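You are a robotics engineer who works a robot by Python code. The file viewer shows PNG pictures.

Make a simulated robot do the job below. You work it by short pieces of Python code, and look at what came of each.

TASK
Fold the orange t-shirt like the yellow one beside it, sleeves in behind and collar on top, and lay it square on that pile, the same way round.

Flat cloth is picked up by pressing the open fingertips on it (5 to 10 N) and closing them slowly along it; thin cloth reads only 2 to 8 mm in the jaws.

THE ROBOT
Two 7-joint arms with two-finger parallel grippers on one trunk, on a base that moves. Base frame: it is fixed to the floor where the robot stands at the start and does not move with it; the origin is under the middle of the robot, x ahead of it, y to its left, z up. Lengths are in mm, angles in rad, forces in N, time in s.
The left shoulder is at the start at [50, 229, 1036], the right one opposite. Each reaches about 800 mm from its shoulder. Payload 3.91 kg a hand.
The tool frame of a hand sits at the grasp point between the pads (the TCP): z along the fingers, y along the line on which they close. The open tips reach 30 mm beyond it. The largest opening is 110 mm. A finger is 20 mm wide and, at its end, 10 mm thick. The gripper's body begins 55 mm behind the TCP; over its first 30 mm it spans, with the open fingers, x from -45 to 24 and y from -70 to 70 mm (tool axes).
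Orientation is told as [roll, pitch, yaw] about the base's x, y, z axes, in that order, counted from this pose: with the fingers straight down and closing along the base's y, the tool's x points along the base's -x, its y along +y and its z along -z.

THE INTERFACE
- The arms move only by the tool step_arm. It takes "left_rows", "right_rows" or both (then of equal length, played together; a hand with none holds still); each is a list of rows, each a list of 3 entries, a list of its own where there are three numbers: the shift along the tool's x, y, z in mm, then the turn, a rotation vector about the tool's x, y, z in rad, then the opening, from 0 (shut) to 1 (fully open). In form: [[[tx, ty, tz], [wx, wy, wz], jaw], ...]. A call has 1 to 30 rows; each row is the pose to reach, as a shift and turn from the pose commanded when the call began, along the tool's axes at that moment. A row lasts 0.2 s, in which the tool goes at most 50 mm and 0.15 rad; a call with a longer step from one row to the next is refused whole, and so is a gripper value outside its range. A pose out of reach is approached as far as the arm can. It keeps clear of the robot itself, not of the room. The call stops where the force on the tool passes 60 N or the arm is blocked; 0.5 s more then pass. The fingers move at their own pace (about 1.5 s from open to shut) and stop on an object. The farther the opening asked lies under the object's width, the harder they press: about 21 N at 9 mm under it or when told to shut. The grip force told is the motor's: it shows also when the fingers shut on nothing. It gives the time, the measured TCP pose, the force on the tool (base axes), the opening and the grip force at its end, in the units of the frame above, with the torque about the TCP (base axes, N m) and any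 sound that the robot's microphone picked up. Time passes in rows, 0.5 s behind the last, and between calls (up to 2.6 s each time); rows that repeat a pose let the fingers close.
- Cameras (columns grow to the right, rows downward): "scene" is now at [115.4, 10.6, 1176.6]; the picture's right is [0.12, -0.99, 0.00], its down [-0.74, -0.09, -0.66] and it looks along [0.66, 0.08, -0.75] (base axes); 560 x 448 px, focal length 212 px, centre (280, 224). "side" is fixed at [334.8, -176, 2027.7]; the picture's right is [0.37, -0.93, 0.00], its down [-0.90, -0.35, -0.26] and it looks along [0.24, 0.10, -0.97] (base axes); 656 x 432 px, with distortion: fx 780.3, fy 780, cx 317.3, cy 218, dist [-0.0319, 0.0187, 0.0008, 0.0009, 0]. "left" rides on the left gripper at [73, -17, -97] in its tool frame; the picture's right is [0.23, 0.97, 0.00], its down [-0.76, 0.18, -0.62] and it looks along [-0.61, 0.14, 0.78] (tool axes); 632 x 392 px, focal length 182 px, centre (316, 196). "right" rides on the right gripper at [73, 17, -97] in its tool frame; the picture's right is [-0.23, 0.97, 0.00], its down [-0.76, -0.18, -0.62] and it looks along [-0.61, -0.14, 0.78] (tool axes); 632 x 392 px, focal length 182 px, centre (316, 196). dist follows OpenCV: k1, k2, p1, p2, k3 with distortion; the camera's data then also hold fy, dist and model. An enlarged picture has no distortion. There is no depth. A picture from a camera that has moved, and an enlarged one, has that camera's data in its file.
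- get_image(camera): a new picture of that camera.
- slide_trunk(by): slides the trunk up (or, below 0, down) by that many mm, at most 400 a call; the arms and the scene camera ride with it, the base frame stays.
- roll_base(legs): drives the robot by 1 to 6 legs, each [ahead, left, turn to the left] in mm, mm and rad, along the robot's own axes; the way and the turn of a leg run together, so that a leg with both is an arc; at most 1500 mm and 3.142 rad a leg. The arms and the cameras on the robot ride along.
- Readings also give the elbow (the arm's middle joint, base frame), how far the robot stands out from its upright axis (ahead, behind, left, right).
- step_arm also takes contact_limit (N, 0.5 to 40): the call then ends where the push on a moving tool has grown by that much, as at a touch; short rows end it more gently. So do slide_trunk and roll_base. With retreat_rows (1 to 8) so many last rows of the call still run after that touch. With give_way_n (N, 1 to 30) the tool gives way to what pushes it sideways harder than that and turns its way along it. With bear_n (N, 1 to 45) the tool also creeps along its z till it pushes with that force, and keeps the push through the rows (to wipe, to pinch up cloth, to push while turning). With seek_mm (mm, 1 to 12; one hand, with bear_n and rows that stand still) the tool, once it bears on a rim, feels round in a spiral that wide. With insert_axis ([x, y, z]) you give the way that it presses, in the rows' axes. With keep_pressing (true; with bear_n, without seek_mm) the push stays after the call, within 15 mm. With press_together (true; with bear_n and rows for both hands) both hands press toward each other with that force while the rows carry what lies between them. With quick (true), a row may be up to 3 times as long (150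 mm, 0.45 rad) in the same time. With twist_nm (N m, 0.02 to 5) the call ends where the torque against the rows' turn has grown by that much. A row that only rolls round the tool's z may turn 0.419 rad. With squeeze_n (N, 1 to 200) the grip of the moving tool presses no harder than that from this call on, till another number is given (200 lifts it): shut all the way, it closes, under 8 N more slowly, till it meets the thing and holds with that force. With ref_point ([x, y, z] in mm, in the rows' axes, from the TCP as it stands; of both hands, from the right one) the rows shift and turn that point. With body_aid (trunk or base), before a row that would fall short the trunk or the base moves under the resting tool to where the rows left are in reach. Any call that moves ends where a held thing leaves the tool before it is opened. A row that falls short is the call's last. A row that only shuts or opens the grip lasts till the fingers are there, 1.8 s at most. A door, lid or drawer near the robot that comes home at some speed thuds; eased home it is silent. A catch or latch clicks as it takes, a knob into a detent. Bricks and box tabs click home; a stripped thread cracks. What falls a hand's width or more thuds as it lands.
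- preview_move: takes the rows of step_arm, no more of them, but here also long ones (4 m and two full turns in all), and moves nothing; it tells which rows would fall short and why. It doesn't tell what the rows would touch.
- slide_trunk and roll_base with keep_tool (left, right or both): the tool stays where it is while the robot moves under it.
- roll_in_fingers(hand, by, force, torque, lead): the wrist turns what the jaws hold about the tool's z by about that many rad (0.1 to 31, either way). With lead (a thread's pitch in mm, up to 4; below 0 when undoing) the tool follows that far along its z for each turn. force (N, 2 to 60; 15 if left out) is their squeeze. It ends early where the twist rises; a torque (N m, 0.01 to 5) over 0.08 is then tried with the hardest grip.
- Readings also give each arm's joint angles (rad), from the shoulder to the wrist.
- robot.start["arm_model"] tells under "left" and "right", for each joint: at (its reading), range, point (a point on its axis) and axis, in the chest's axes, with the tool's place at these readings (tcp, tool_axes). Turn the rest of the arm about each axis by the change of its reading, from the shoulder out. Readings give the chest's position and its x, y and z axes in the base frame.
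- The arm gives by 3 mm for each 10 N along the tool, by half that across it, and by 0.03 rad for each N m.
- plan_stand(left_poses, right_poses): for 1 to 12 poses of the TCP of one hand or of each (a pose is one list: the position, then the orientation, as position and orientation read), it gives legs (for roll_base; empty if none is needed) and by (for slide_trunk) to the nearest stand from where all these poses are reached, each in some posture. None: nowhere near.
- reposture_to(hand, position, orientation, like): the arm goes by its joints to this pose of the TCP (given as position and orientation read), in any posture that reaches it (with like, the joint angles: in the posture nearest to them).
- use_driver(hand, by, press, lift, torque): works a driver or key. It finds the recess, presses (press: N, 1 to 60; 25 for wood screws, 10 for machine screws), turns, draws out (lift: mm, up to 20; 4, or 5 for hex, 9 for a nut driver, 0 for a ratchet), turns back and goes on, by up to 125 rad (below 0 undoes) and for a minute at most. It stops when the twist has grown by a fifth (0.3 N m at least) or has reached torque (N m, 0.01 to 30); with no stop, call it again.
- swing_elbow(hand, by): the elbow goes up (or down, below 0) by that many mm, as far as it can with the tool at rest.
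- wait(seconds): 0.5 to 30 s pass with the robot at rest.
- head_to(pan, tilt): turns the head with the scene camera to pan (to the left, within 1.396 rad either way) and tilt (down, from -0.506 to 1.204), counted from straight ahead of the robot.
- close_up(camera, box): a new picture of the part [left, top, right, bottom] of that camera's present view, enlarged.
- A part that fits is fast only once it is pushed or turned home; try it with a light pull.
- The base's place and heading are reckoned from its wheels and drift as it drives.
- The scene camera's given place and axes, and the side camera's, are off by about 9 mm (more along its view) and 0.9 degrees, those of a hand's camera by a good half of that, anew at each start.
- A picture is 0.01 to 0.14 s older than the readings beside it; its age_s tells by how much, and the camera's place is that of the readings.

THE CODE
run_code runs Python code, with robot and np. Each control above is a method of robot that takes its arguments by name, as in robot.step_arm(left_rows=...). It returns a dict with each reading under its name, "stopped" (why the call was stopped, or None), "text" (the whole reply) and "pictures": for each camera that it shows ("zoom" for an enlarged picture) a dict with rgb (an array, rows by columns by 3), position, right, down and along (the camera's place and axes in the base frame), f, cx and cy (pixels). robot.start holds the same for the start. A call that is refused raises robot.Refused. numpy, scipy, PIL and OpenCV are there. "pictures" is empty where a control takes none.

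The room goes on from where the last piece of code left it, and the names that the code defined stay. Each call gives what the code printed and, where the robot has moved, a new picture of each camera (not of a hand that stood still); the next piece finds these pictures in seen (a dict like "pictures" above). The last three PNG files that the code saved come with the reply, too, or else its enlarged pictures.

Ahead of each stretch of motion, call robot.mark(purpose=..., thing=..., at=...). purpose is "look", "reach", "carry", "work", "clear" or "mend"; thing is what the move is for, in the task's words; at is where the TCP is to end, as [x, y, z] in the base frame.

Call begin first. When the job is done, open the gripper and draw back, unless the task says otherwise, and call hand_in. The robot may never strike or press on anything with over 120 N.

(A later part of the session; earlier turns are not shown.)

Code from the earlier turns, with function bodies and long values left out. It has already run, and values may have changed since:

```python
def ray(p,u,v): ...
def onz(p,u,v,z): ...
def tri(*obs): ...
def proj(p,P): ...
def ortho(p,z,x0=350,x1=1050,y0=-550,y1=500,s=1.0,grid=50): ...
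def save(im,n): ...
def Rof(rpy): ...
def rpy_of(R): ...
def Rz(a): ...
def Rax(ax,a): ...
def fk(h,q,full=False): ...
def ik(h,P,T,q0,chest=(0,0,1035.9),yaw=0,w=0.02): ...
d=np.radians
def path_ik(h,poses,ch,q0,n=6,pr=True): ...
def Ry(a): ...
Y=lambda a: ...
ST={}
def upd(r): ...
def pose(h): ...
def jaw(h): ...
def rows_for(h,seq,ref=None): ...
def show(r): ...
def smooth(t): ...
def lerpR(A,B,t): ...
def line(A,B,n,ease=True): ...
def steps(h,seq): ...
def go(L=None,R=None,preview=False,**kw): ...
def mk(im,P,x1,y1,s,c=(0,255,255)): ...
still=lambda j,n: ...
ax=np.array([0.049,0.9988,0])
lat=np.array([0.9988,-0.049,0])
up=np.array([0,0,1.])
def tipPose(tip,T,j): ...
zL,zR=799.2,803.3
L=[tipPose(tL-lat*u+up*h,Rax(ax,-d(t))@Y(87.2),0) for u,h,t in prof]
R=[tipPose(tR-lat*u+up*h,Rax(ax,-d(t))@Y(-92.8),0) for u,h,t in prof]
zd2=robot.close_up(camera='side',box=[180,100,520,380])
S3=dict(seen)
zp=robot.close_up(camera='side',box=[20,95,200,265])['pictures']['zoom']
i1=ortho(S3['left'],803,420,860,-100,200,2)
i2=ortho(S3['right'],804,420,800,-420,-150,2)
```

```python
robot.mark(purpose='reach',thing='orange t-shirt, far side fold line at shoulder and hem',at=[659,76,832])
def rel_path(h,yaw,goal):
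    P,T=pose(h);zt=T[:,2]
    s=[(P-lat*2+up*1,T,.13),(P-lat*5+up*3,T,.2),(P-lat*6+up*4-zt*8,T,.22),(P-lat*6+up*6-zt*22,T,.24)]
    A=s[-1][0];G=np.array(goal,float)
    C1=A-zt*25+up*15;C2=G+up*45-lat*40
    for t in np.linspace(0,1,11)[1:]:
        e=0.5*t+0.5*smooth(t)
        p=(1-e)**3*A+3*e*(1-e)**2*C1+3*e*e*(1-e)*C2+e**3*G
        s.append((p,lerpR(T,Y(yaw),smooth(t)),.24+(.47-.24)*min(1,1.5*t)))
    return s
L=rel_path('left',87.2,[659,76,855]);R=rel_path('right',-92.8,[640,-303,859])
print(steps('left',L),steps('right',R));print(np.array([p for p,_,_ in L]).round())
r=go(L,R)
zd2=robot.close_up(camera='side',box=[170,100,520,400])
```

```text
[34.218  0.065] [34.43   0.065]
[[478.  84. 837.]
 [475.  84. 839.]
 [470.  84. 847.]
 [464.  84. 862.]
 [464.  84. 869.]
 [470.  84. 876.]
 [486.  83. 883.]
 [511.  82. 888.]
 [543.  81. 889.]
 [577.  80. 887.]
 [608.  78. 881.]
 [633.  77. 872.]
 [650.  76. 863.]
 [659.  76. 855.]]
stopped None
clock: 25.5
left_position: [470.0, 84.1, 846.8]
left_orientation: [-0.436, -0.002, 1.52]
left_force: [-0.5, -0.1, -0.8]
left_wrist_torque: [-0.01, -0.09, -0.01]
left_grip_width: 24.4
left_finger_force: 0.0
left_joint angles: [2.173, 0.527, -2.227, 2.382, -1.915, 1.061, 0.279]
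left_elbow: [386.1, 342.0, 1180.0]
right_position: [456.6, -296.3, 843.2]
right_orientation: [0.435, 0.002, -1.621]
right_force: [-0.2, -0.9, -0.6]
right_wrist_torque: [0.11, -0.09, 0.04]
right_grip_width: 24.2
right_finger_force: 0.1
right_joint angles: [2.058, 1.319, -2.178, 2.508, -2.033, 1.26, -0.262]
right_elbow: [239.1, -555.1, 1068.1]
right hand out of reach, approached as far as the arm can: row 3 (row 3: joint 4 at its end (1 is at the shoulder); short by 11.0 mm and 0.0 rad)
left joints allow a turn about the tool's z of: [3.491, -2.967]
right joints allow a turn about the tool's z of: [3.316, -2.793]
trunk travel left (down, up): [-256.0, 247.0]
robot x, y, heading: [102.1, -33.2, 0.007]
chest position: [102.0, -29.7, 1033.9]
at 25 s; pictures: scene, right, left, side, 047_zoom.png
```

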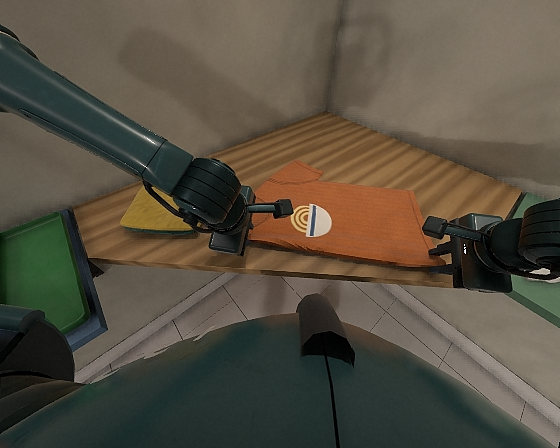

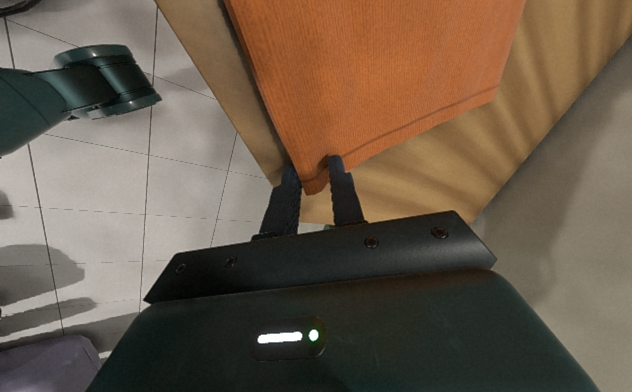

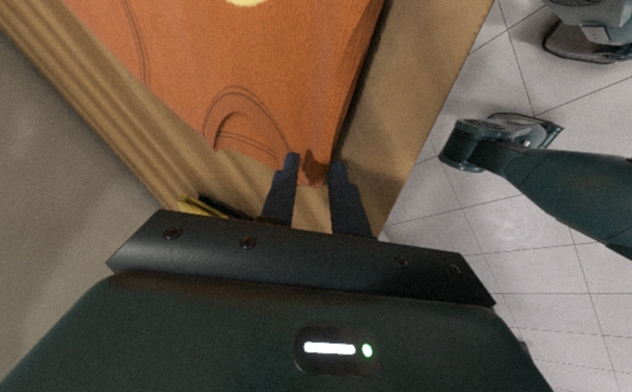

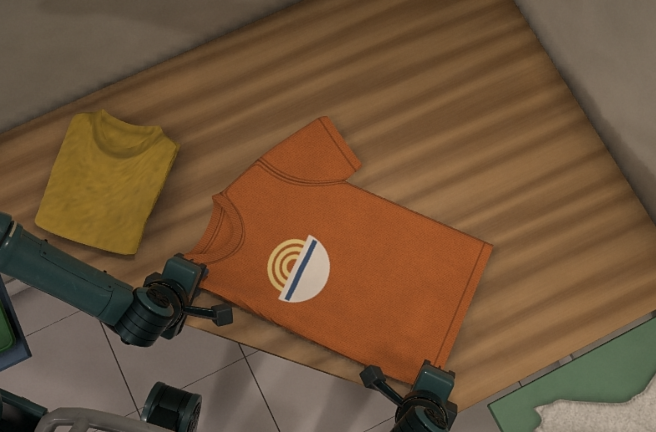

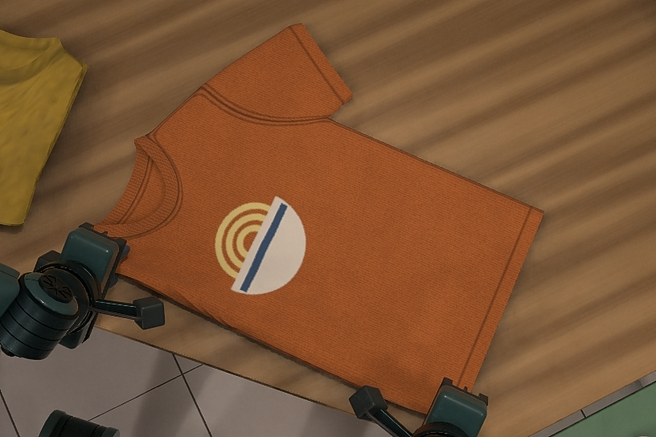

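```python
def rel2(h,yaw,goal):
    P,T=pose(h);tip=P+30*T[:,2];Tg=Y(yaw)
    s=[tipPose(tip+up*7-lat*2,lerpR(T,Tg,.12),.25),tipPose(tip+up*20-lat*4,lerpR(T,Tg,.28),.29),tipPose(tip+up*35-lat*2,lerpR(T,Tg,.42),.33)]
    A=s[-1][0];G=np.array(goal,float);T1=s[-1][1]
    C1=A+up*25+lat*25;C2=G+up*35-lat*40
    for t in np.linspace(0,1,9)[1:]:
        e=0.6*t+0.4*smooth(t)
        p=(1-e)**3*A+3*e*(1-e)**2*C1+3*e*e*(1-e)*C2+e**3*G
        s.append((p,lerpR(T1,Tg,min(1,1.4*t)),.33+(.47-.33)*min(1,2*t)))
    return s
L=rel2('left',87.2,[659,76,855]);R=rel2('right',-92.8,[640,-303,859])
pv=robot.preview_move(left_rows=rows_for('left',L),right_rows=rows_for('right',R))['text'];print(pv,steps('left',L),steps('right',R))
if 'every row is in reach' in pv:
    r=go(L,R)
    zd2=robot.close_up(camera='side',box=[170,100,520,400])
```

```text
every row is in reach [34.841  0.07 ] [33.338  0.07 ]
stopped None
clock: 28.3
left_position: [658.6, 76.2, 856.3]
left_orientation: [-0.001, -0.003, 1.524]
left_force: [-0.4, 0.0, 0.2]
left_wrist_torque: [-0.01, -0.05, -0.01]
left_grip_width: 51.5
left_finger_force: 0.0
left_joint angles: [1.876, 0.293, -2.072, 1.227, -1.148, 1.306, -0.817]
left_elbow: [441.9, 271.9, 1116.9]
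right_position: [639.3, -302.6, 859.3]
right_orientation: [0.0, 0.0, -1.62]
right_force: [-0.2, -0.2, 0.0]
right_wrist_torque: [0.03, -0.04, -0.01]
right_grip_width: 51.3
right_finger_force: 0.1
right_joint angles: [1.876, 0.738, -2.011, 1.414, -1.311, 1.384, -0.92]
right_elbow: [384.9, -453.9, 1100.0]
left joints allow a turn about the tool's z of: [2.094, -4.014]
right joints allow a turn about the tool's z of: [4.014, -2.094]
trunk travel left (down, up): [-256.0, 247.0]
robot x, y, heading: [102.1, -33.2, 0.007]
chest position: [101.8, -29.7, 1035.9]
at 28 s; pictures: scene, right, left, side, 051_zoom.png
```

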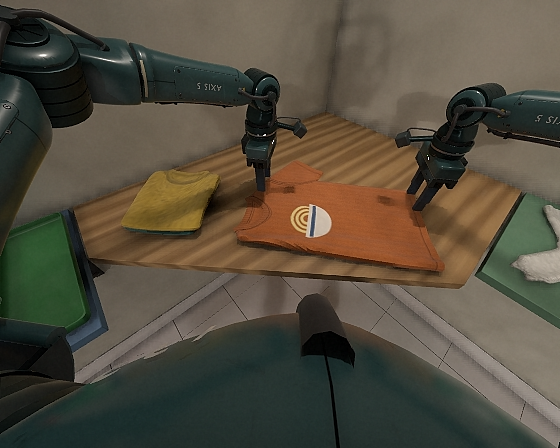

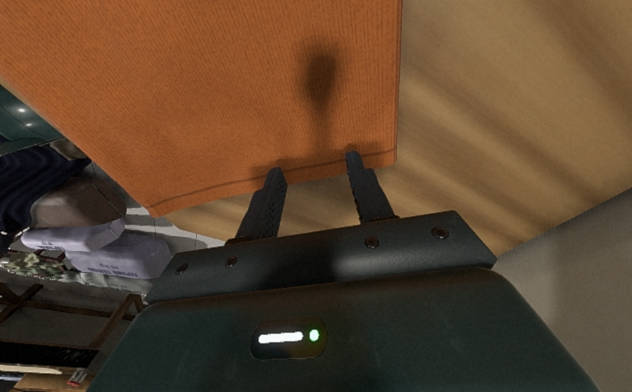

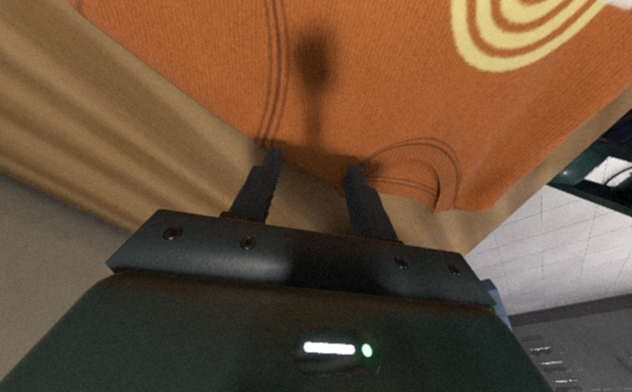

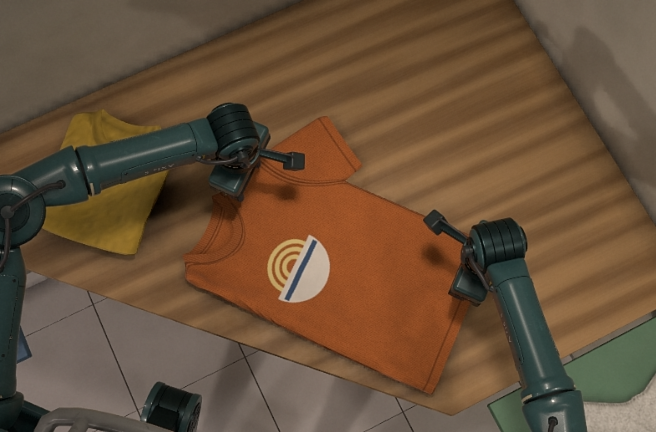

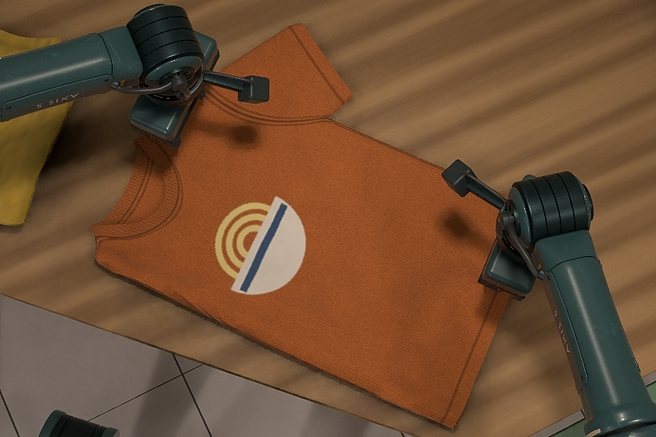

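```python
S4=dict(seen)
i1=ortho(S4['left'],802,420,800,-100,200,2);i2=ortho(S4['right'],805,420,800,-420,-150,2)
mk(i1,[659,76],800,200,2,(0,255,0));mk(i2,[640,-303],800,-150,2,(0,255,0))
save(np.hstack([i1,i2]),'o1.png');save(ortho(zd2['pictures']['zoom'],805,400,880,-400,200,1.6),'o2.png')
zz=robot.close_up(camera='scene',box=[225,200,455,290])
save(zz['pictures']['zoom']['rgb'],'o3.png')
```

```text
at 28 s; pictures: o1.png, o2.png, o3.png
```

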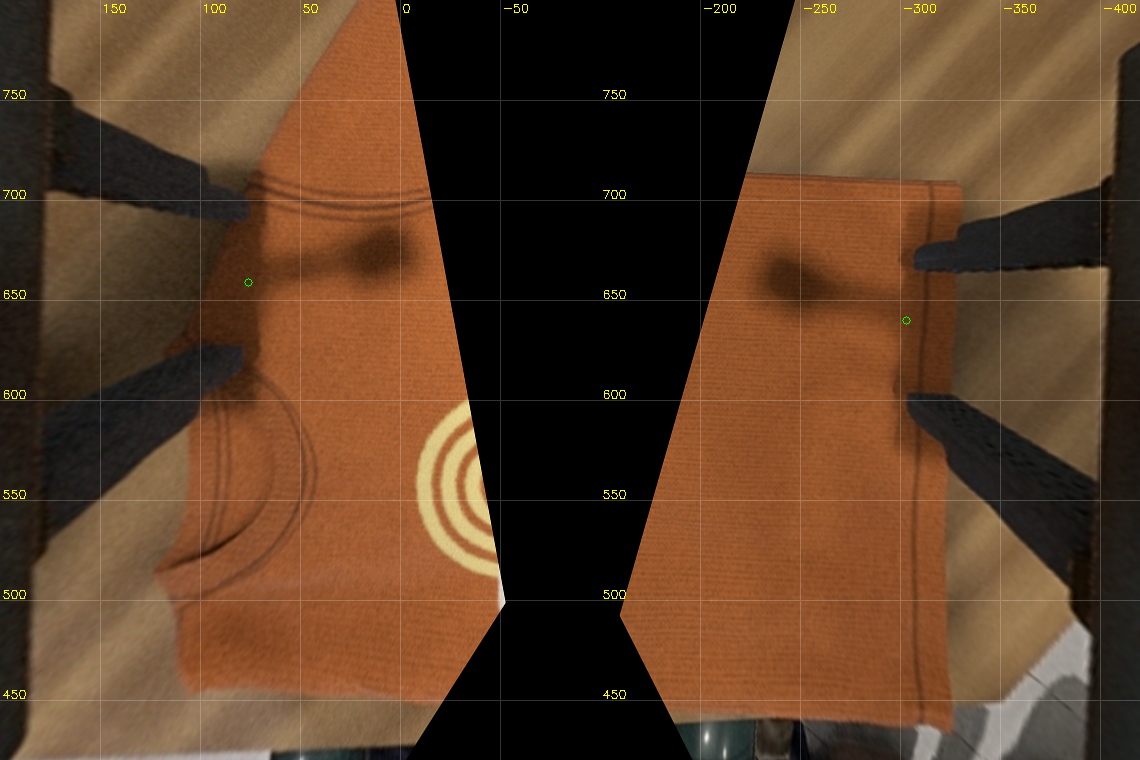

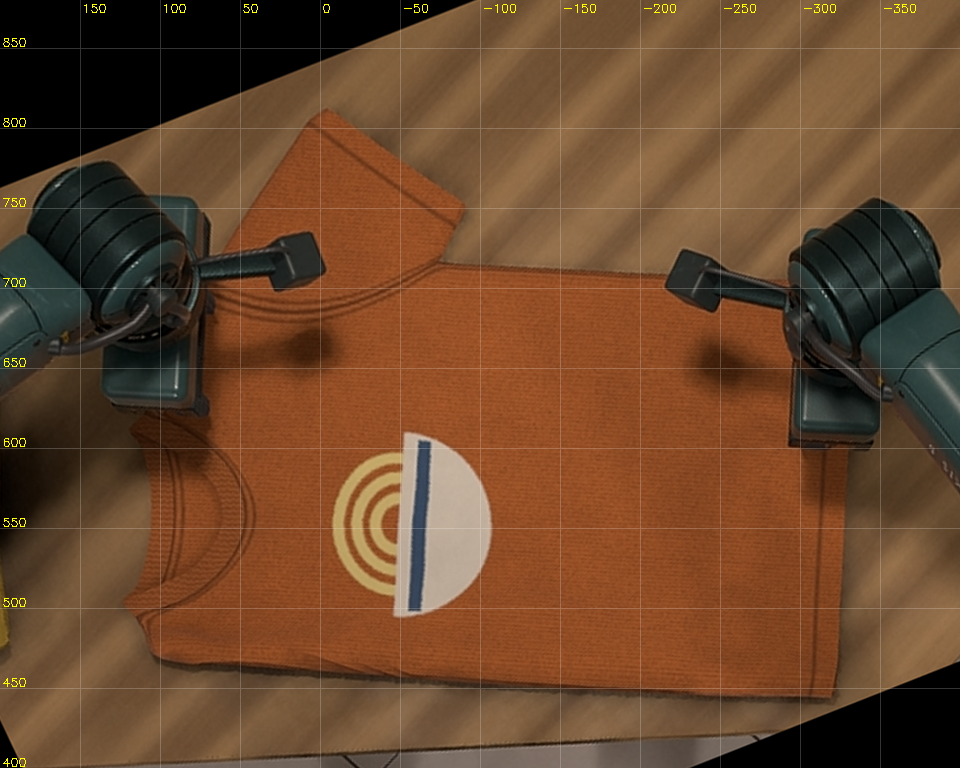

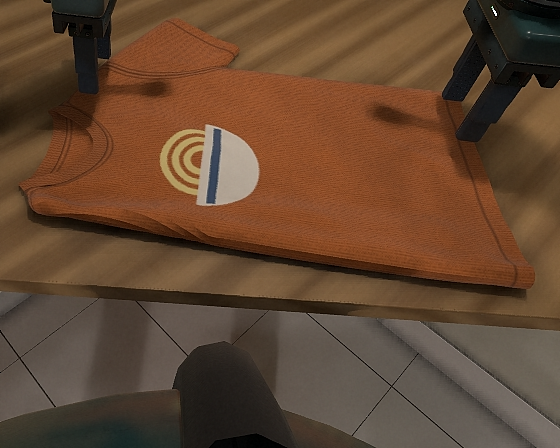

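```python
gL=np.array([655,73,833.]);gR=np.array([636,-304,837.])
L=line((*pose('left'),.47),(gL,Y(87.2),.47),3);R=line((*pose('right'),.47),(gR,Y(-92.8),.47),3)
r=upd(robot.step_arm(left_rows=rows_for('left',L),right_rows=rows_for('right',R)));print(r['left_position'],r['right_position'],r['left_force'],r['right_force'],r['clock'])
robot.mark(purpose='work',thing='pinch the orange t-shirt on its far fold line',at=[655,73,829])
js=[.47,.47,.47,.47,.41,.35,.29,.23,.17,.11,.055,0]
rows=[[[0,0,0],[0,0,0],j] for j in js]
r=upd(robot.step_arm(left_rows=rows,right_rows=rows,bear_n=8));show(r)
zd2=robot.close_up(camera='side',box=[170,100,520,400])
save(ortho(zd2['pictures']['zoom'],805,400,880,-400,200,1.6),'o2.png')
```

```text
[654.8, 73.1, 832.4] [636.7, -304.0, 836.9] [-0.2, 0.2, 0.2] [-0.1, 0.0, 0.1] 29.3
stopped None
clock: 38.1
left_position: [654.6, 72.7, 829.1]
left_orientation: [-0.011, 0.005, 1.522]
left_force: [-0.4, -1.1, 7.8]
left_mean force: [-0.79, -0.75, 7.62]
left_wrist_torque: [-0.03, 0.02, -0.01]
left_grip_width: 7.1
left_finger_force: 2.9
left_joint angles: [1.831, 0.297, -2.082, 1.251, -1.183, 1.246, -0.792]
left_elbow: [446.1, 273.1, 1103.9]
right_position: [636.5, -303.5, 833.3]
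right_orientation: [0.005, 0.004, -1.616]
right_force: [-0.9, 0.9, 8.2]
right_mean force: [-0.68, 0.46, 7.82]
right_wrist_torque: [0.05, 0.03, 0.0]
right_grip_width: 8.5
right_finger_force: 3.9
right_joint angles: [1.826, 0.749, -2.016, 1.429, -1.342, 1.332, -0.915]
right_elbow: [386.0, -456.2, 1087.8]
left joints allow a turn about the tool's z of: [2.269, -4.014]
right joints allow a turn about the tool's z of: [4.014, -2.094]
trunk travel left (down, up): [-256.0, 247.0]
robot x, y, heading: [102.1, -33.2, 0.007]
chest position: [100.7, -29.6, 1035.9]
at 38 s; pictures: scene, right, left, side, o2.png
```

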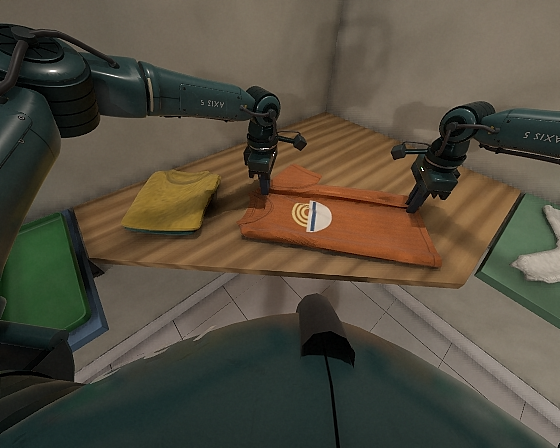

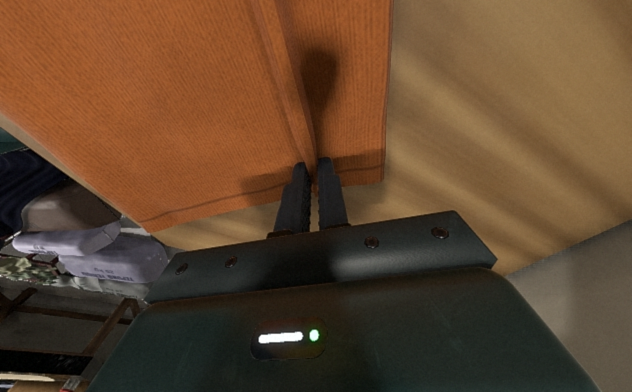

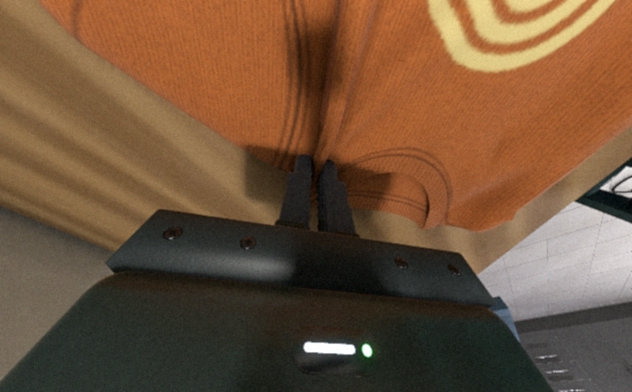

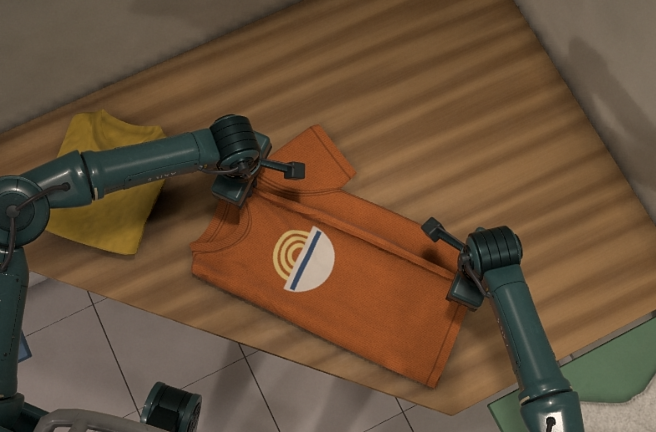

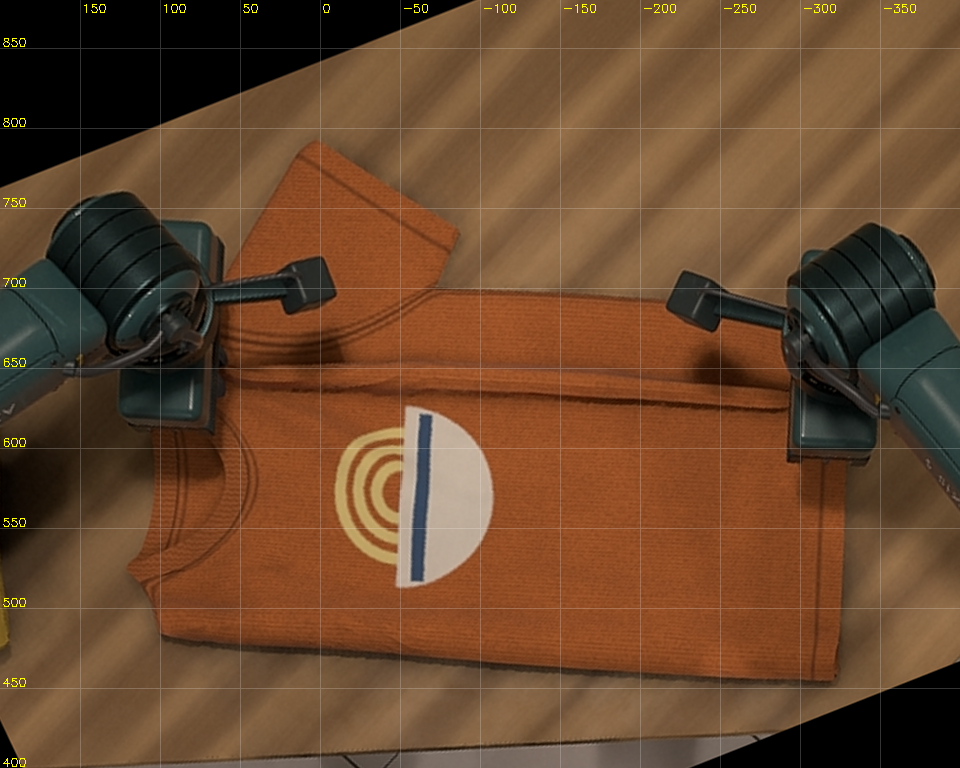

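```python
print(ST['clock'], ST['left_position'], ST['right_position'])
tL0=np.array([654.6,72.7,zL]);tR0=np.array([636.5,-303.5,zR])
prof=[(0,1,0,0),(1,6,0,0),(6,18,1,0),(16,38,3,.4),(30,60,6,.8),(47,83,9,1),(66,105,12,1),(87,125,15,1),(109,141,18,1),(131,150,21,1),(152,154,23,1),(170,154,25,1),(181,154,25,1),(185,154,25,1)]
L=[tipPose(tL0-lat*u+up*h+ax*e,Rax(ax,d(t))@Y(87.2),0) for u,h,t,e in prof];R=[tipPose(tR0-lat*u+up*h-ax*e,Rax(ax,d(t))@Y(-92.8),0) for u,h,t,e in prof]
pv=robot.preview_move(left_rows=rows_for('left',L),right_rows=rows_for('right',R))['text'];print(pv,steps('left',L),steps('right',R))
if 'every row is in reach' in pv:
    robot.mark(purpose='work',thing='fold the far side and sleeve of the orange t-shirt in behind',at=L[-1][0].round().tolist())
    r=go(L,R)
    zc=robot.close_up(camera='scene',box=[200,90,520,320])['pictures']['zoom']
    zd2=robot.close_up(camera='side',box=[160,150,480,420])['pictures']['zoom']
```

```text
38.1 [654.6, 72.7, 829.1] [636.5, -303.5, 833.3]
every row is in reach [27.86   0.052] [27.86   0.052]
stopped None
clock: 41.3
left_position: [484.2, 81.8, 977.3]
left_orientation: [0.442, -0.002, 1.52]
left_force: [0.3, 0.2, 1.0]
left_wrist_torque: [-0.06, -0.06, 0.02]
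left_grip_width: 3.7
left_finger_force: 20.9
left_joint angles: [2.11, 0.48, -1.941, 1.641, -0.735, 1.696, -0.579]
left_elbow: [398.9, 325.9, 1175.9]
right_position: [464.6, -296.4, 980.7]
right_orientation: [-0.44, -0.004, -1.618]
right_force: [0.2, 0.5, 0.3]
right_wrist_torque: [-0.01, -0.03, -0.01]
right_grip_width: 3.5
right_finger_force: 18.5
right_joint angles: [2.124, 0.949, -1.918, 1.792, -0.902, 1.901, -0.665]
right_elbow: [322.1, -500.0, 1133.9]
left joints allow a turn about the tool's z of: [2.618, -4.014]
right joints allow a turn about the tool's z of: [3.84, -2.443]
trunk travel left (down, up): [-256.0, 247.0]
robot x, y, heading: [102.1, -33.2, 0.007]
chest position: [101.8, -29.9, 1036.8]
at 42 s; pictures: scene, right, left, side, 060_zoom.png, 061_zoom.png
```

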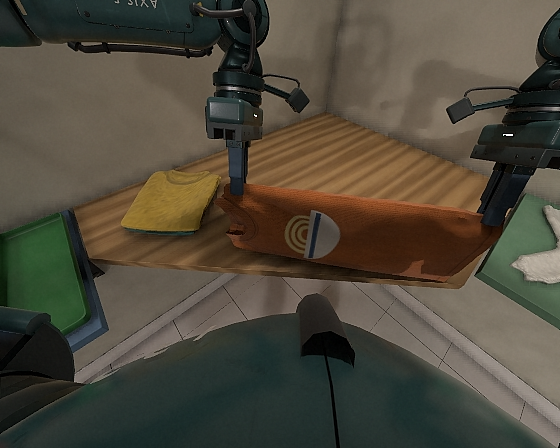

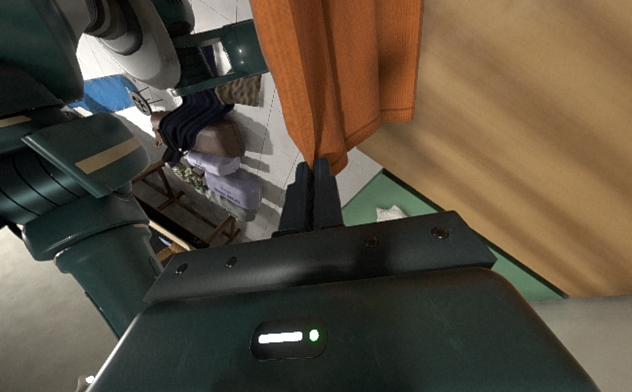

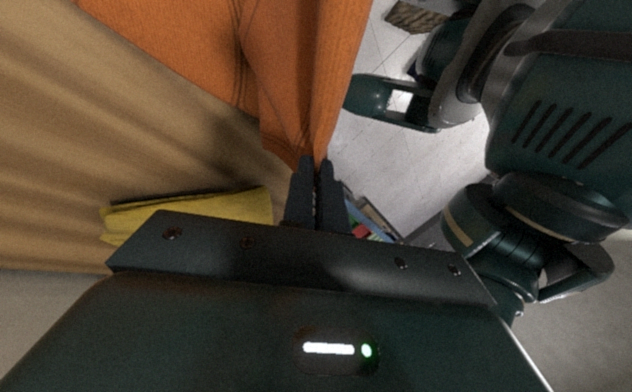

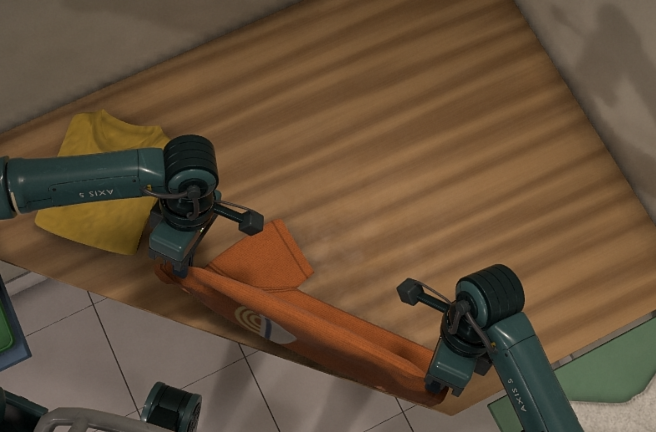

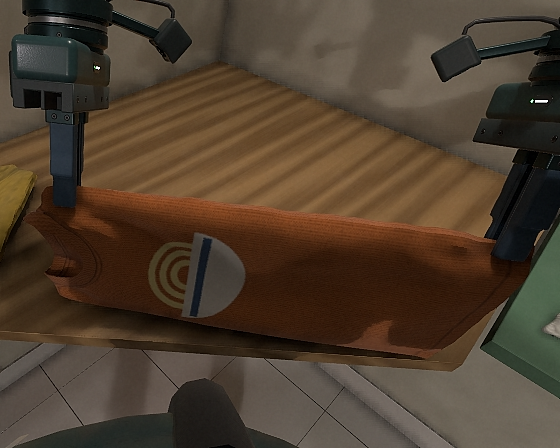

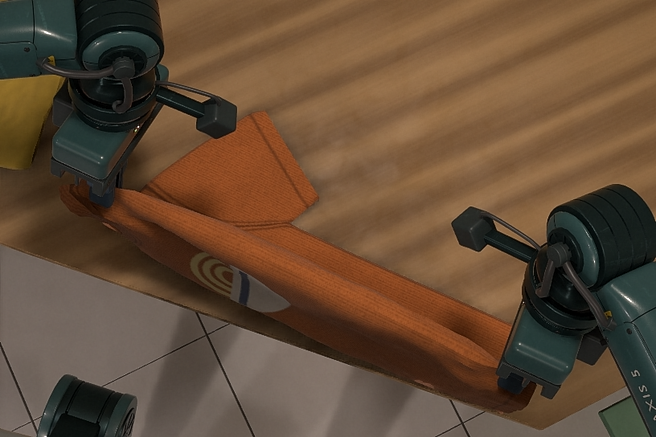

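```python
S5=dict(seen)
save(ortho(zd2,803,400,720,-400,200,1.6),'o2.png')
za=robot.close_up(camera='left',box=[130,0,420,180])['pictures']['zoom']
zb=robot.close_up(camera='right',box=[200,0,490,180])['pictures']['zoom']
save(za['rgb'],'o1.png');save(zb['rgb'],'o3.png')
for P in [(480,20,815),(500,20,815),(520,20,815),(480,-70,860),(500,-70,860)]: print(P,proj(za,P).round(),proj(zd2,P).round())
```

```text
(480, 20, 815) [[296. 107.]] [[191. 228.]]
(500, 20, 815) [[253.  98.]] [[199. 209.]]
(520, 20, 815) [[204.  89.]] [[207. 190.]]
(480, -70, 860) [[ 340. -301.]] [[275. 255.]]
(500, -70, 860) [[ 261. -354.]] [[283. 235.]]
at 42 s; pictures: o2.png, o1.png, o3.png
```

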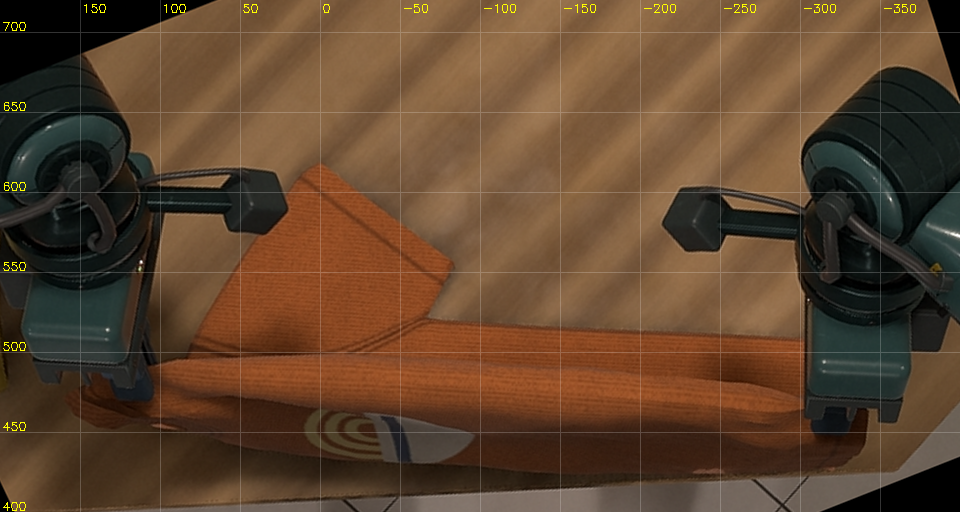

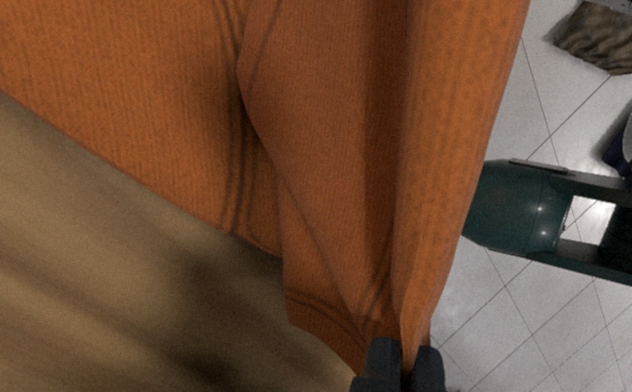

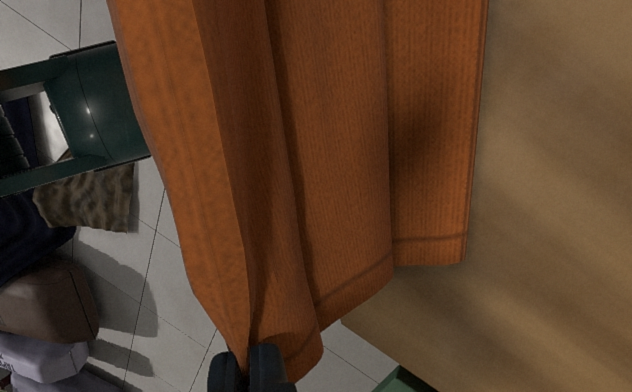

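```python
tL=pose('left')[0]+30*pose('left')[1][:,2];tR=pose('right')[0]+30*pose('right')[1][:,2];print(tL,tR)
tL[2]=zL;tR[2]=zR
prof=[(-6,151,25),(-14,149,25),(-17,143,25),(-14,135,25),(-5,126,25),(8,116,25),(23,105,25),(39,93,25),(55,81,25),(71,69,25),(87,57,24),(102,46,24),(116,36,23),(129,28,22),(140,22,21),(147,19,20)]
L=[tipPose(tL+lat*u+up*h,Rax(ax,d(t))@Y(87.2),0) for u,h,t in prof];R=[tipPose(tR+lat*u+up*h,Rax(ax,d(t))@Y(-92.8),0) for u,h,t in prof]
pv=robot.preview_move(left_rows=rows_for('left',L),right_rows=rows_for('right',R))['text'];print(pv,steps('left',L),steps('right',R))
if 'every row is in reach' in pv:
    robot.mark(purpose='work',thing='lay the far side and sleeve in under the orange t-shirt',at=L[-1][0].round().tolist())
    r=go(L[:10],R[:10])
    zc=robot.close_up(camera='scene',box=[200,110,500,310])['pictures']['zoom']
    zd2=robot.close_up(camera='side',box=[160,150,480,420])['pictures']['zoom']
```

```text
[471.38686224  82.5057246  950.18311497] [ 451.8309265  -295.90549573  953.55766724]
every row is in reach [2.0e+01 1.7e-02] [2.0e+01 1.7e-02]
stopped None
clock: 44.2
left_position: [555.0, 78.8, 894.3]
left_orientation: [0.442, -0.002, 1.518]
left_force: [-0.1, 0.1, 0.9]
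left_wrist_torque: [-0.06, -0.1, 0.03]
left_grip_width: 3.7
left_finger_force: 21.3
left_joint angles: [1.908, 0.354, -2.009, 1.351, -0.864, 1.651, -0.763]
left_elbow: [435.0, 289.9, 1125.9]
right_position: [535.2, -299.8, 899.6]
right_orientation: [-0.438, -0.002, -1.627]
right_force: [0.3, 0.5, 0.5]
right_wrist_torque: [-0.02, -0.02, -0.01]
right_grip_width: 3.5
right_finger_force: 18.6
right_joint angles: [1.939, 0.805, -2.004, 1.532, -1.026, 1.761, -0.855]
right_elbow: [367.9, -469.0, 1110.0]
left joints allow a turn about the tool's z of: [2.443, -4.014]
right joints allow a turn about the tool's z of: [4.014, -2.269]
trunk travel left (down, up): [-256.0, 247.0]
robot x, y, heading: [102.1, -33.2, 0.007]
chest position: [101.9, -29.8, 1035.7]
at 45 s; pictures: scene, right, left, side, 067_zoom.png, 068_zoom.png
```

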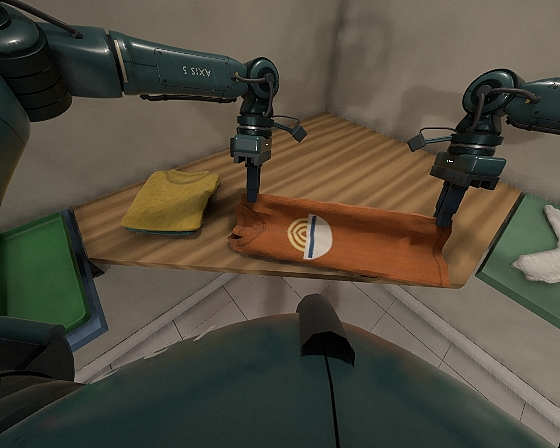

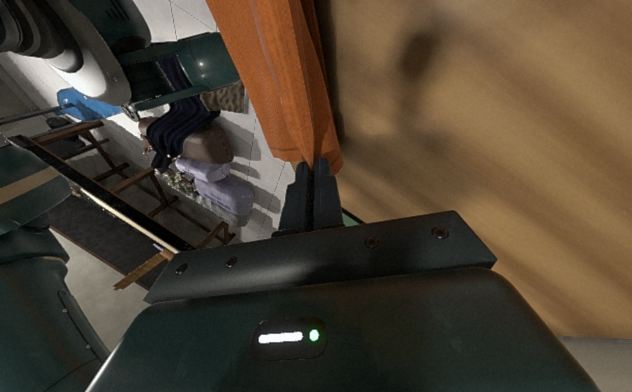

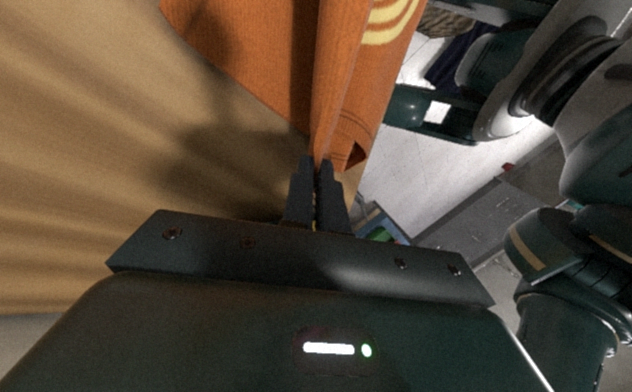

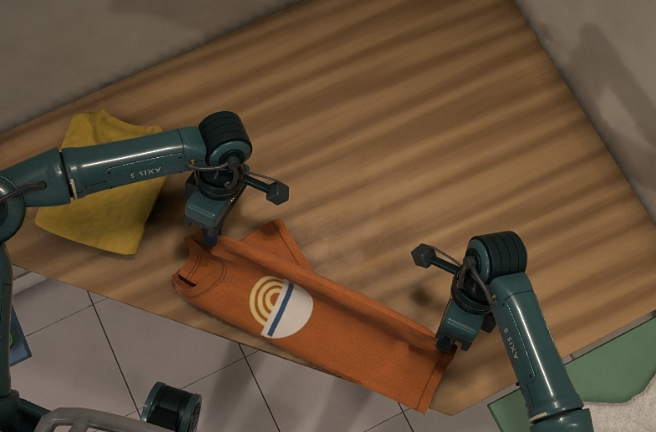

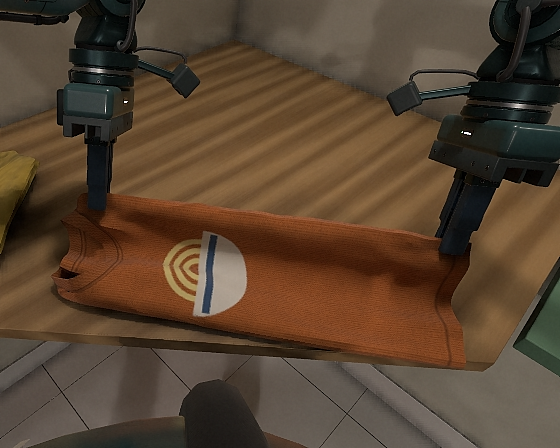

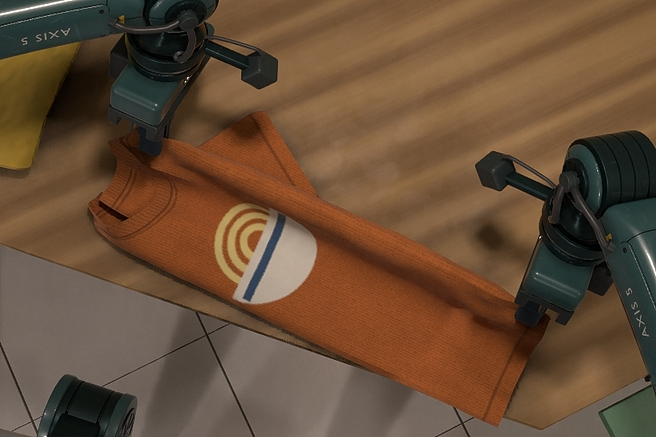

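```python
r=go(L[10:],R[10:])
zc=robot.close_up(camera='scene',box=[200,130,500,310])['pictures']['zoom']
zd2=robot.close_up(camera='side',box=[160,150,480,420])['pictures']['zoom']
save(zc['rgb'],'o1.png');save(ortho(zd2,812,400,720,-400,200,1.6),'o2.png')
```

```text
stopped None
clock: 46.7
left_position: [628.2, 75.4, 847.2]
left_orientation: [0.344, 0.0, 1.529]
left_force: [-0.1, 0.2, 0.7]
left_wrist_torque: [-0.06, -0.04, 0.01]
left_grip_width: 3.7
left_finger_force: 21.5
left_joint angles: [1.766, 0.211, -2.023, 0.995, -0.972, 1.62, -0.937]
left_elbow: [454.0, 246.9, 1086.2]
right_position: [609.2, -303.1, 850.7]
right_orientation: [-0.346, 0.007, -1.613]
right_force: [0.0, 0.6, 0.4]
right_wrist_torque: [-0.04, -0.02, 0.0]
right_grip_width: 3.5
right_finger_force: 18.5
right_joint angles: [1.791, 0.651, -1.988, 1.213, -1.122, 1.665, -1.04]
right_elbow: [405.0, -432.2, 1084.0]
left joints allow a turn about the tool's z of: [2.094, -4.014]
right joints allow a turn about the tool's z of: [4.189, -1.92]
trunk travel left (down, up): [-256.0, 247.0]
robot x, y, heading: [102.1, -33.2, 0.007]
chest position: [101.8, -29.6, 1035.7]
at 47 s; pictures: scene, right, left, side, o1.png, o2.png
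```

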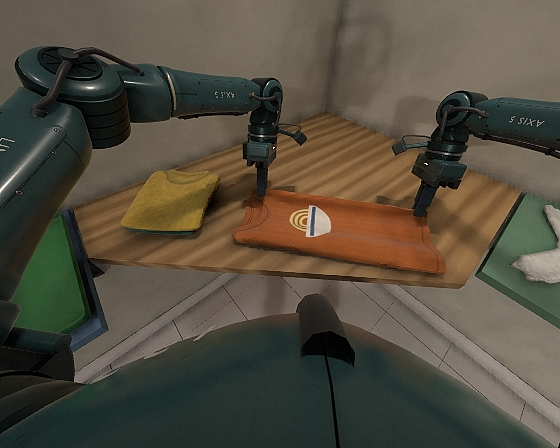

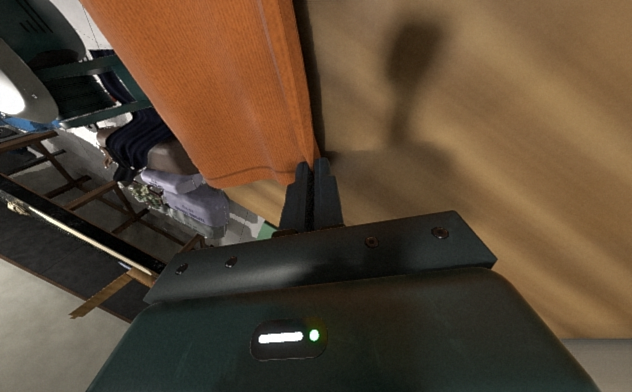

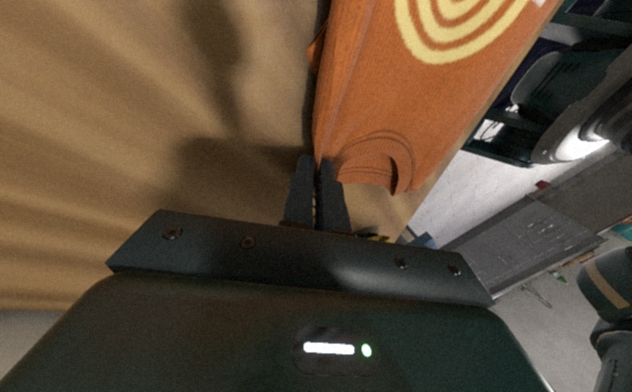

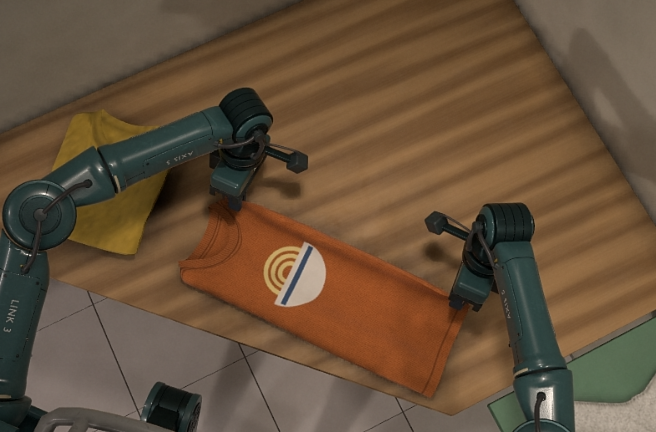

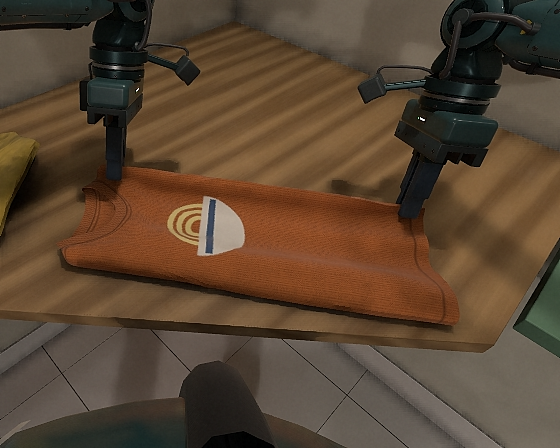

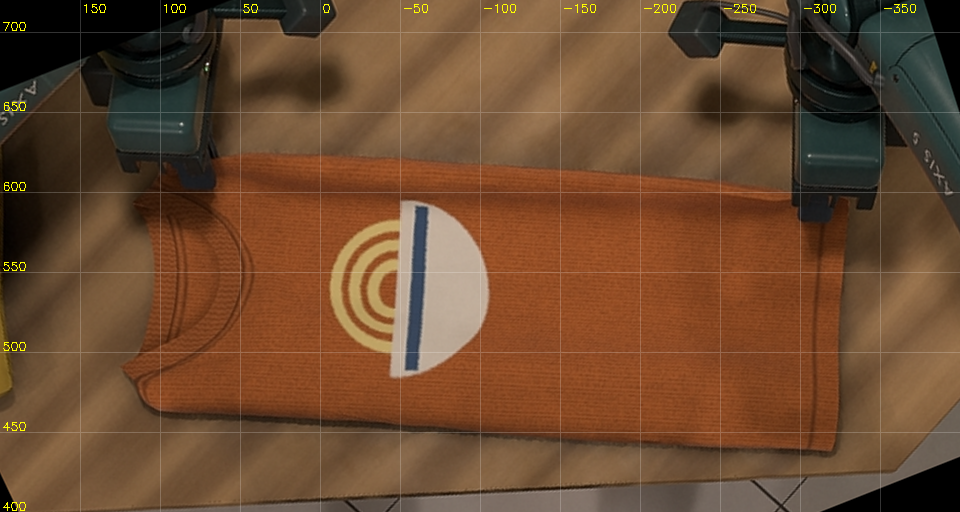

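```python
def base_now(): 
    c=ST['chest position'];return np.array([c[0],c[1],0.0,0.0])
def equiv(P,T,B):
    # pose at assumed base B=(x,y,heading,dz) -> same pose relative to chest at present base
    B0=base_now();Rr=Rz(B0[2]-B[2])
    p=Rr@(np.array(P,float)-np.array([B[0],B[1],B[3]]))+np.array([B0[0],B0[1],0])
    return p,Rr@T
def pair(c,psi,tau,yl,yr,half=72):
    # c centre, psi heading of the collar direction, tau tilt of the fingers toward the collar
    f=np.array([np.cos(psi),np.sin(psi),0]);l=np.array([-np.sin(psi),np.cos(psi),0])
    Rt=Rax(l,-tau);dpsi=np.degrees(psi)-87.2
    return (np.array(c)+l*half,Rt@Y(yl+dpsi)),(np.array(c)-l*half,Rt@Y(yr+dpsi))
def scenario(yl,yr,Bg,Bp,tau0=55,tau1=55):
    Bg=np.array(Bg,float);Bp=np.array(Bp,float)
    W=[((552,-112,890),87.2,0,Bg),((552,-112,835),87.2,0,Bg),((552,-112,960),87.2,0,Bg),((552,-112,1085),87.2,0,Bg),
       ((560,-20,1090),66,8,Bg*.75+Bp*.25),((575,80,1090),45,18,Bg*.5+Bp*.5),((595,180,1090),24,35,Bg*.25+Bp*.75),((620,286,1085),4,tau0,Bp),((650,288,1050),4,tau0,Bp),((560,282,950),4,(tau0+tau1)/2,Bp),((462,276,868),4,tau1,Bp),((425,274,875),4,tau1,Bp)]
    Ls=[];Rs=[]
    for c,psi,tau,B in W:
        a_,b_=pair(c,d(psi),d(tau),yl,yr)
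        Ls.append((*equiv(*a_,B),0));Rs.append((*equiv(*b_,B),0))
    return Ls,Rs
def cur(h,dz): P,T=pose(h);return (P+up*dz,T,0)
import itertools
for nm,yl,yr in [('b',177.2,177.2),('c',-2.8,-2.8),('a',-2.8,177.2)]:
  for Bg,Bp in [((102,-30,0,0),(40,200,0,0)),((110,-130,d(20),0),(40,200,0,0)),((110,-130,d(20),0),(30,120,d(15),0))]:
    Ls,Rs=scenario(yl,yr,Bg,Bp)
    Ls=[cur('left',50)]+Ls;Rs=[cur('right',50)]+Rs
    try: t=robot.preview_move(left_rows=rows_for('left',Ls),right_rows=rows_for('right',Rs))['text']
    except Exception as e: t=str(e)
    print(nm,np.round(Bg,2),np.round(Bp,2),t[:900],'\n')
```

```text
b [102 -30   0   0] [ 40 200   0   0] left hand would fall short: row 13 (row 13: joint 4 at its end (1 is at the shoulder); short by 25.0 mm and 0.0 rad; the last pose is in reach with the trunk moved by 100.0 mm; with body_aid the robot looks for a place from which the rows are in reach)
right hand would fall short: row 12, 13 (row 12: joint 5, 7 at its end (1 is at the shoulder); short by 18.0 mm and 0.0 rad; another posture of the arm reaches the last pose; with body_aid the robot looks for a place from which the rows are in reach) 

b [ 110.   -130.      0.35    0.  ] [ 40 200   0   0] left hand would fall short: row 13 (row 13: joint 4 at its end (1 is at the shoulder); short by 25.0 mm and 0.0 rad; the last pose is in reach with the trunk moved by 100.0 mm; with body_aid the robot looks for a place from which the rows are in reach)
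right hand would fall short: row 12, 13 (row 12: joint 5, 7 at its end (1 is at the shoulder); short by 18.0 mm and 0.0 rad; another posture of the arm reaches the last pose; with body_aid the robot looks for a place from which the rows are in reach) 

b [ 110.   -130.      0.35    0.  ] [ 30.   120.     0.26   0.  ] right hand would fall short: row 9, 10, 11, 12, 13 (row 9: joint 6 at its end (1 is at the shoulder); short by 37.0 mm and 4.067 rad; another posture of the arm reaches the last pose; with body_aid the robot looks for a place from which the rows are in reach) 

c [102 -30   0   0] [ 40 200   0   0] left hand would fall short: row 8, 9, 10, 11, 13 (row 8: joint 7 at its end (1 is at the shoulder); short by 27.0 mm and 0.192 rad; the last pose is in reach with the trunk moved by 100.0 mm; with body_aid the robot looks for a place from which the rows are in reach)
right hand would fall short: row 9, 10, 11 (row 9: the arm would meet the other arm; short by 16.0 mm and 0.175 rad; another posture of the arm reaches the last pose; with body_aid the robot looks for a place from which the rows are in reach) 

c [ 110.   -130.      0.35    0.  ] [ 40 200   0   0] left hand would fall short: row 8, 9, 10, 11, 13 (row 8: joint 7 at its end (1 is at the shoulder); short by 54.0 mm and 0.297 rad; the last pose is in reach with the trunk moved by 100.0 mm; with body_aid the robot looks for a place from which the rows are in reach)
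right hand would fall short: row 9, 10, 11 (row 9: the arm would meet the other arm; short by 43.0 mm and 0.279 rad; another posture of the arm reaches the last pose; with body_aid the robot looks for a place from which the rows are in reach) 

c [ 110.   -130.      0.35    0.  ] [ 30.   120.     0.26   0.  ] left hand would fall short: row 7, 8, 9, 10, 11 (row 7: joint 6, 7 at its end (1 is at the shoulder); short by 4.0 mm and 0.017 rad; another posture of the arm reaches the last pose; with body_aid the robot looks for a place from which the rows are in reach)
right hand would fall short: row 10, 11 (row 10: the arm would meet the other arm; short by 27.0 mm and 0.0 rad; another posture of the arm reaches the last pose; with body_aid the robot looks for a place from which the rows are in reach) 

a [102 -30   0   0] [ 40 200   0   0] left hand would fall short: row 8, 9, 10, 11, 13 (row 8: joint 7 at its end (1 is at the shoulder); short by 27.0 mm and 0.192 rad; the last pose is in reach with the trunk moved by 100.0 mm; with body_aid the robot looks for a place from which the rows are in reach)
right hand would fall short: row 9, 10, 11, 12, 13 (row 9: the arm would meet the other arm; short by 16.0 mm and 0.192 rad; another posture of the arm reaches the last pose; with body_aid the robot looks for a place from which the rows are in reach) 

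a [ 110.   -130.      0.35    0.  ] [ 40 200   0   0] left hand would fall short: row 8, 9, 10, 11, 13 (row 8: joint 7 at its end (1 is at the shoulder); short by 54.0 mm and 0.297 rad; the last pose is in reach with the trunk moved by 100.0 mm; with body_aid the robot looks for a place from which the rows are in reach)
right hand would fall short: row 9, 10, 11, 12, 13 (row 9: the arm would meet the other arm; short by 43.0 mm and 0.332 rad; another posture of the arm reaches the last pose; with body_aid the robot looks for a place from which the rows are in reach) 

a [ 110.   -130.      0.35    0.  ] [ 30.   120.     0.26   0.  ] left hand would fall short: row 7, 8, 9, 10, 11 (row 7: joint 6, 7 at its end (1 is at the shoulder); short by 4.0 mm and 0.017 rad; another posture of the arm reaches the last pose; with body_aid the robot looks for a place from which the rows are in reach)
right hand would fall short: row 9, 10, 11, 12, 13 (row 9: joint 6 at its end (1 is at the shoulder); short by 37.0 mm and 4.067 rad; another posture of the arm reaches the last pose; with body_aid the robot looks for a place from which the rows are in reach)
at 47 s; pictures: scene, side
```

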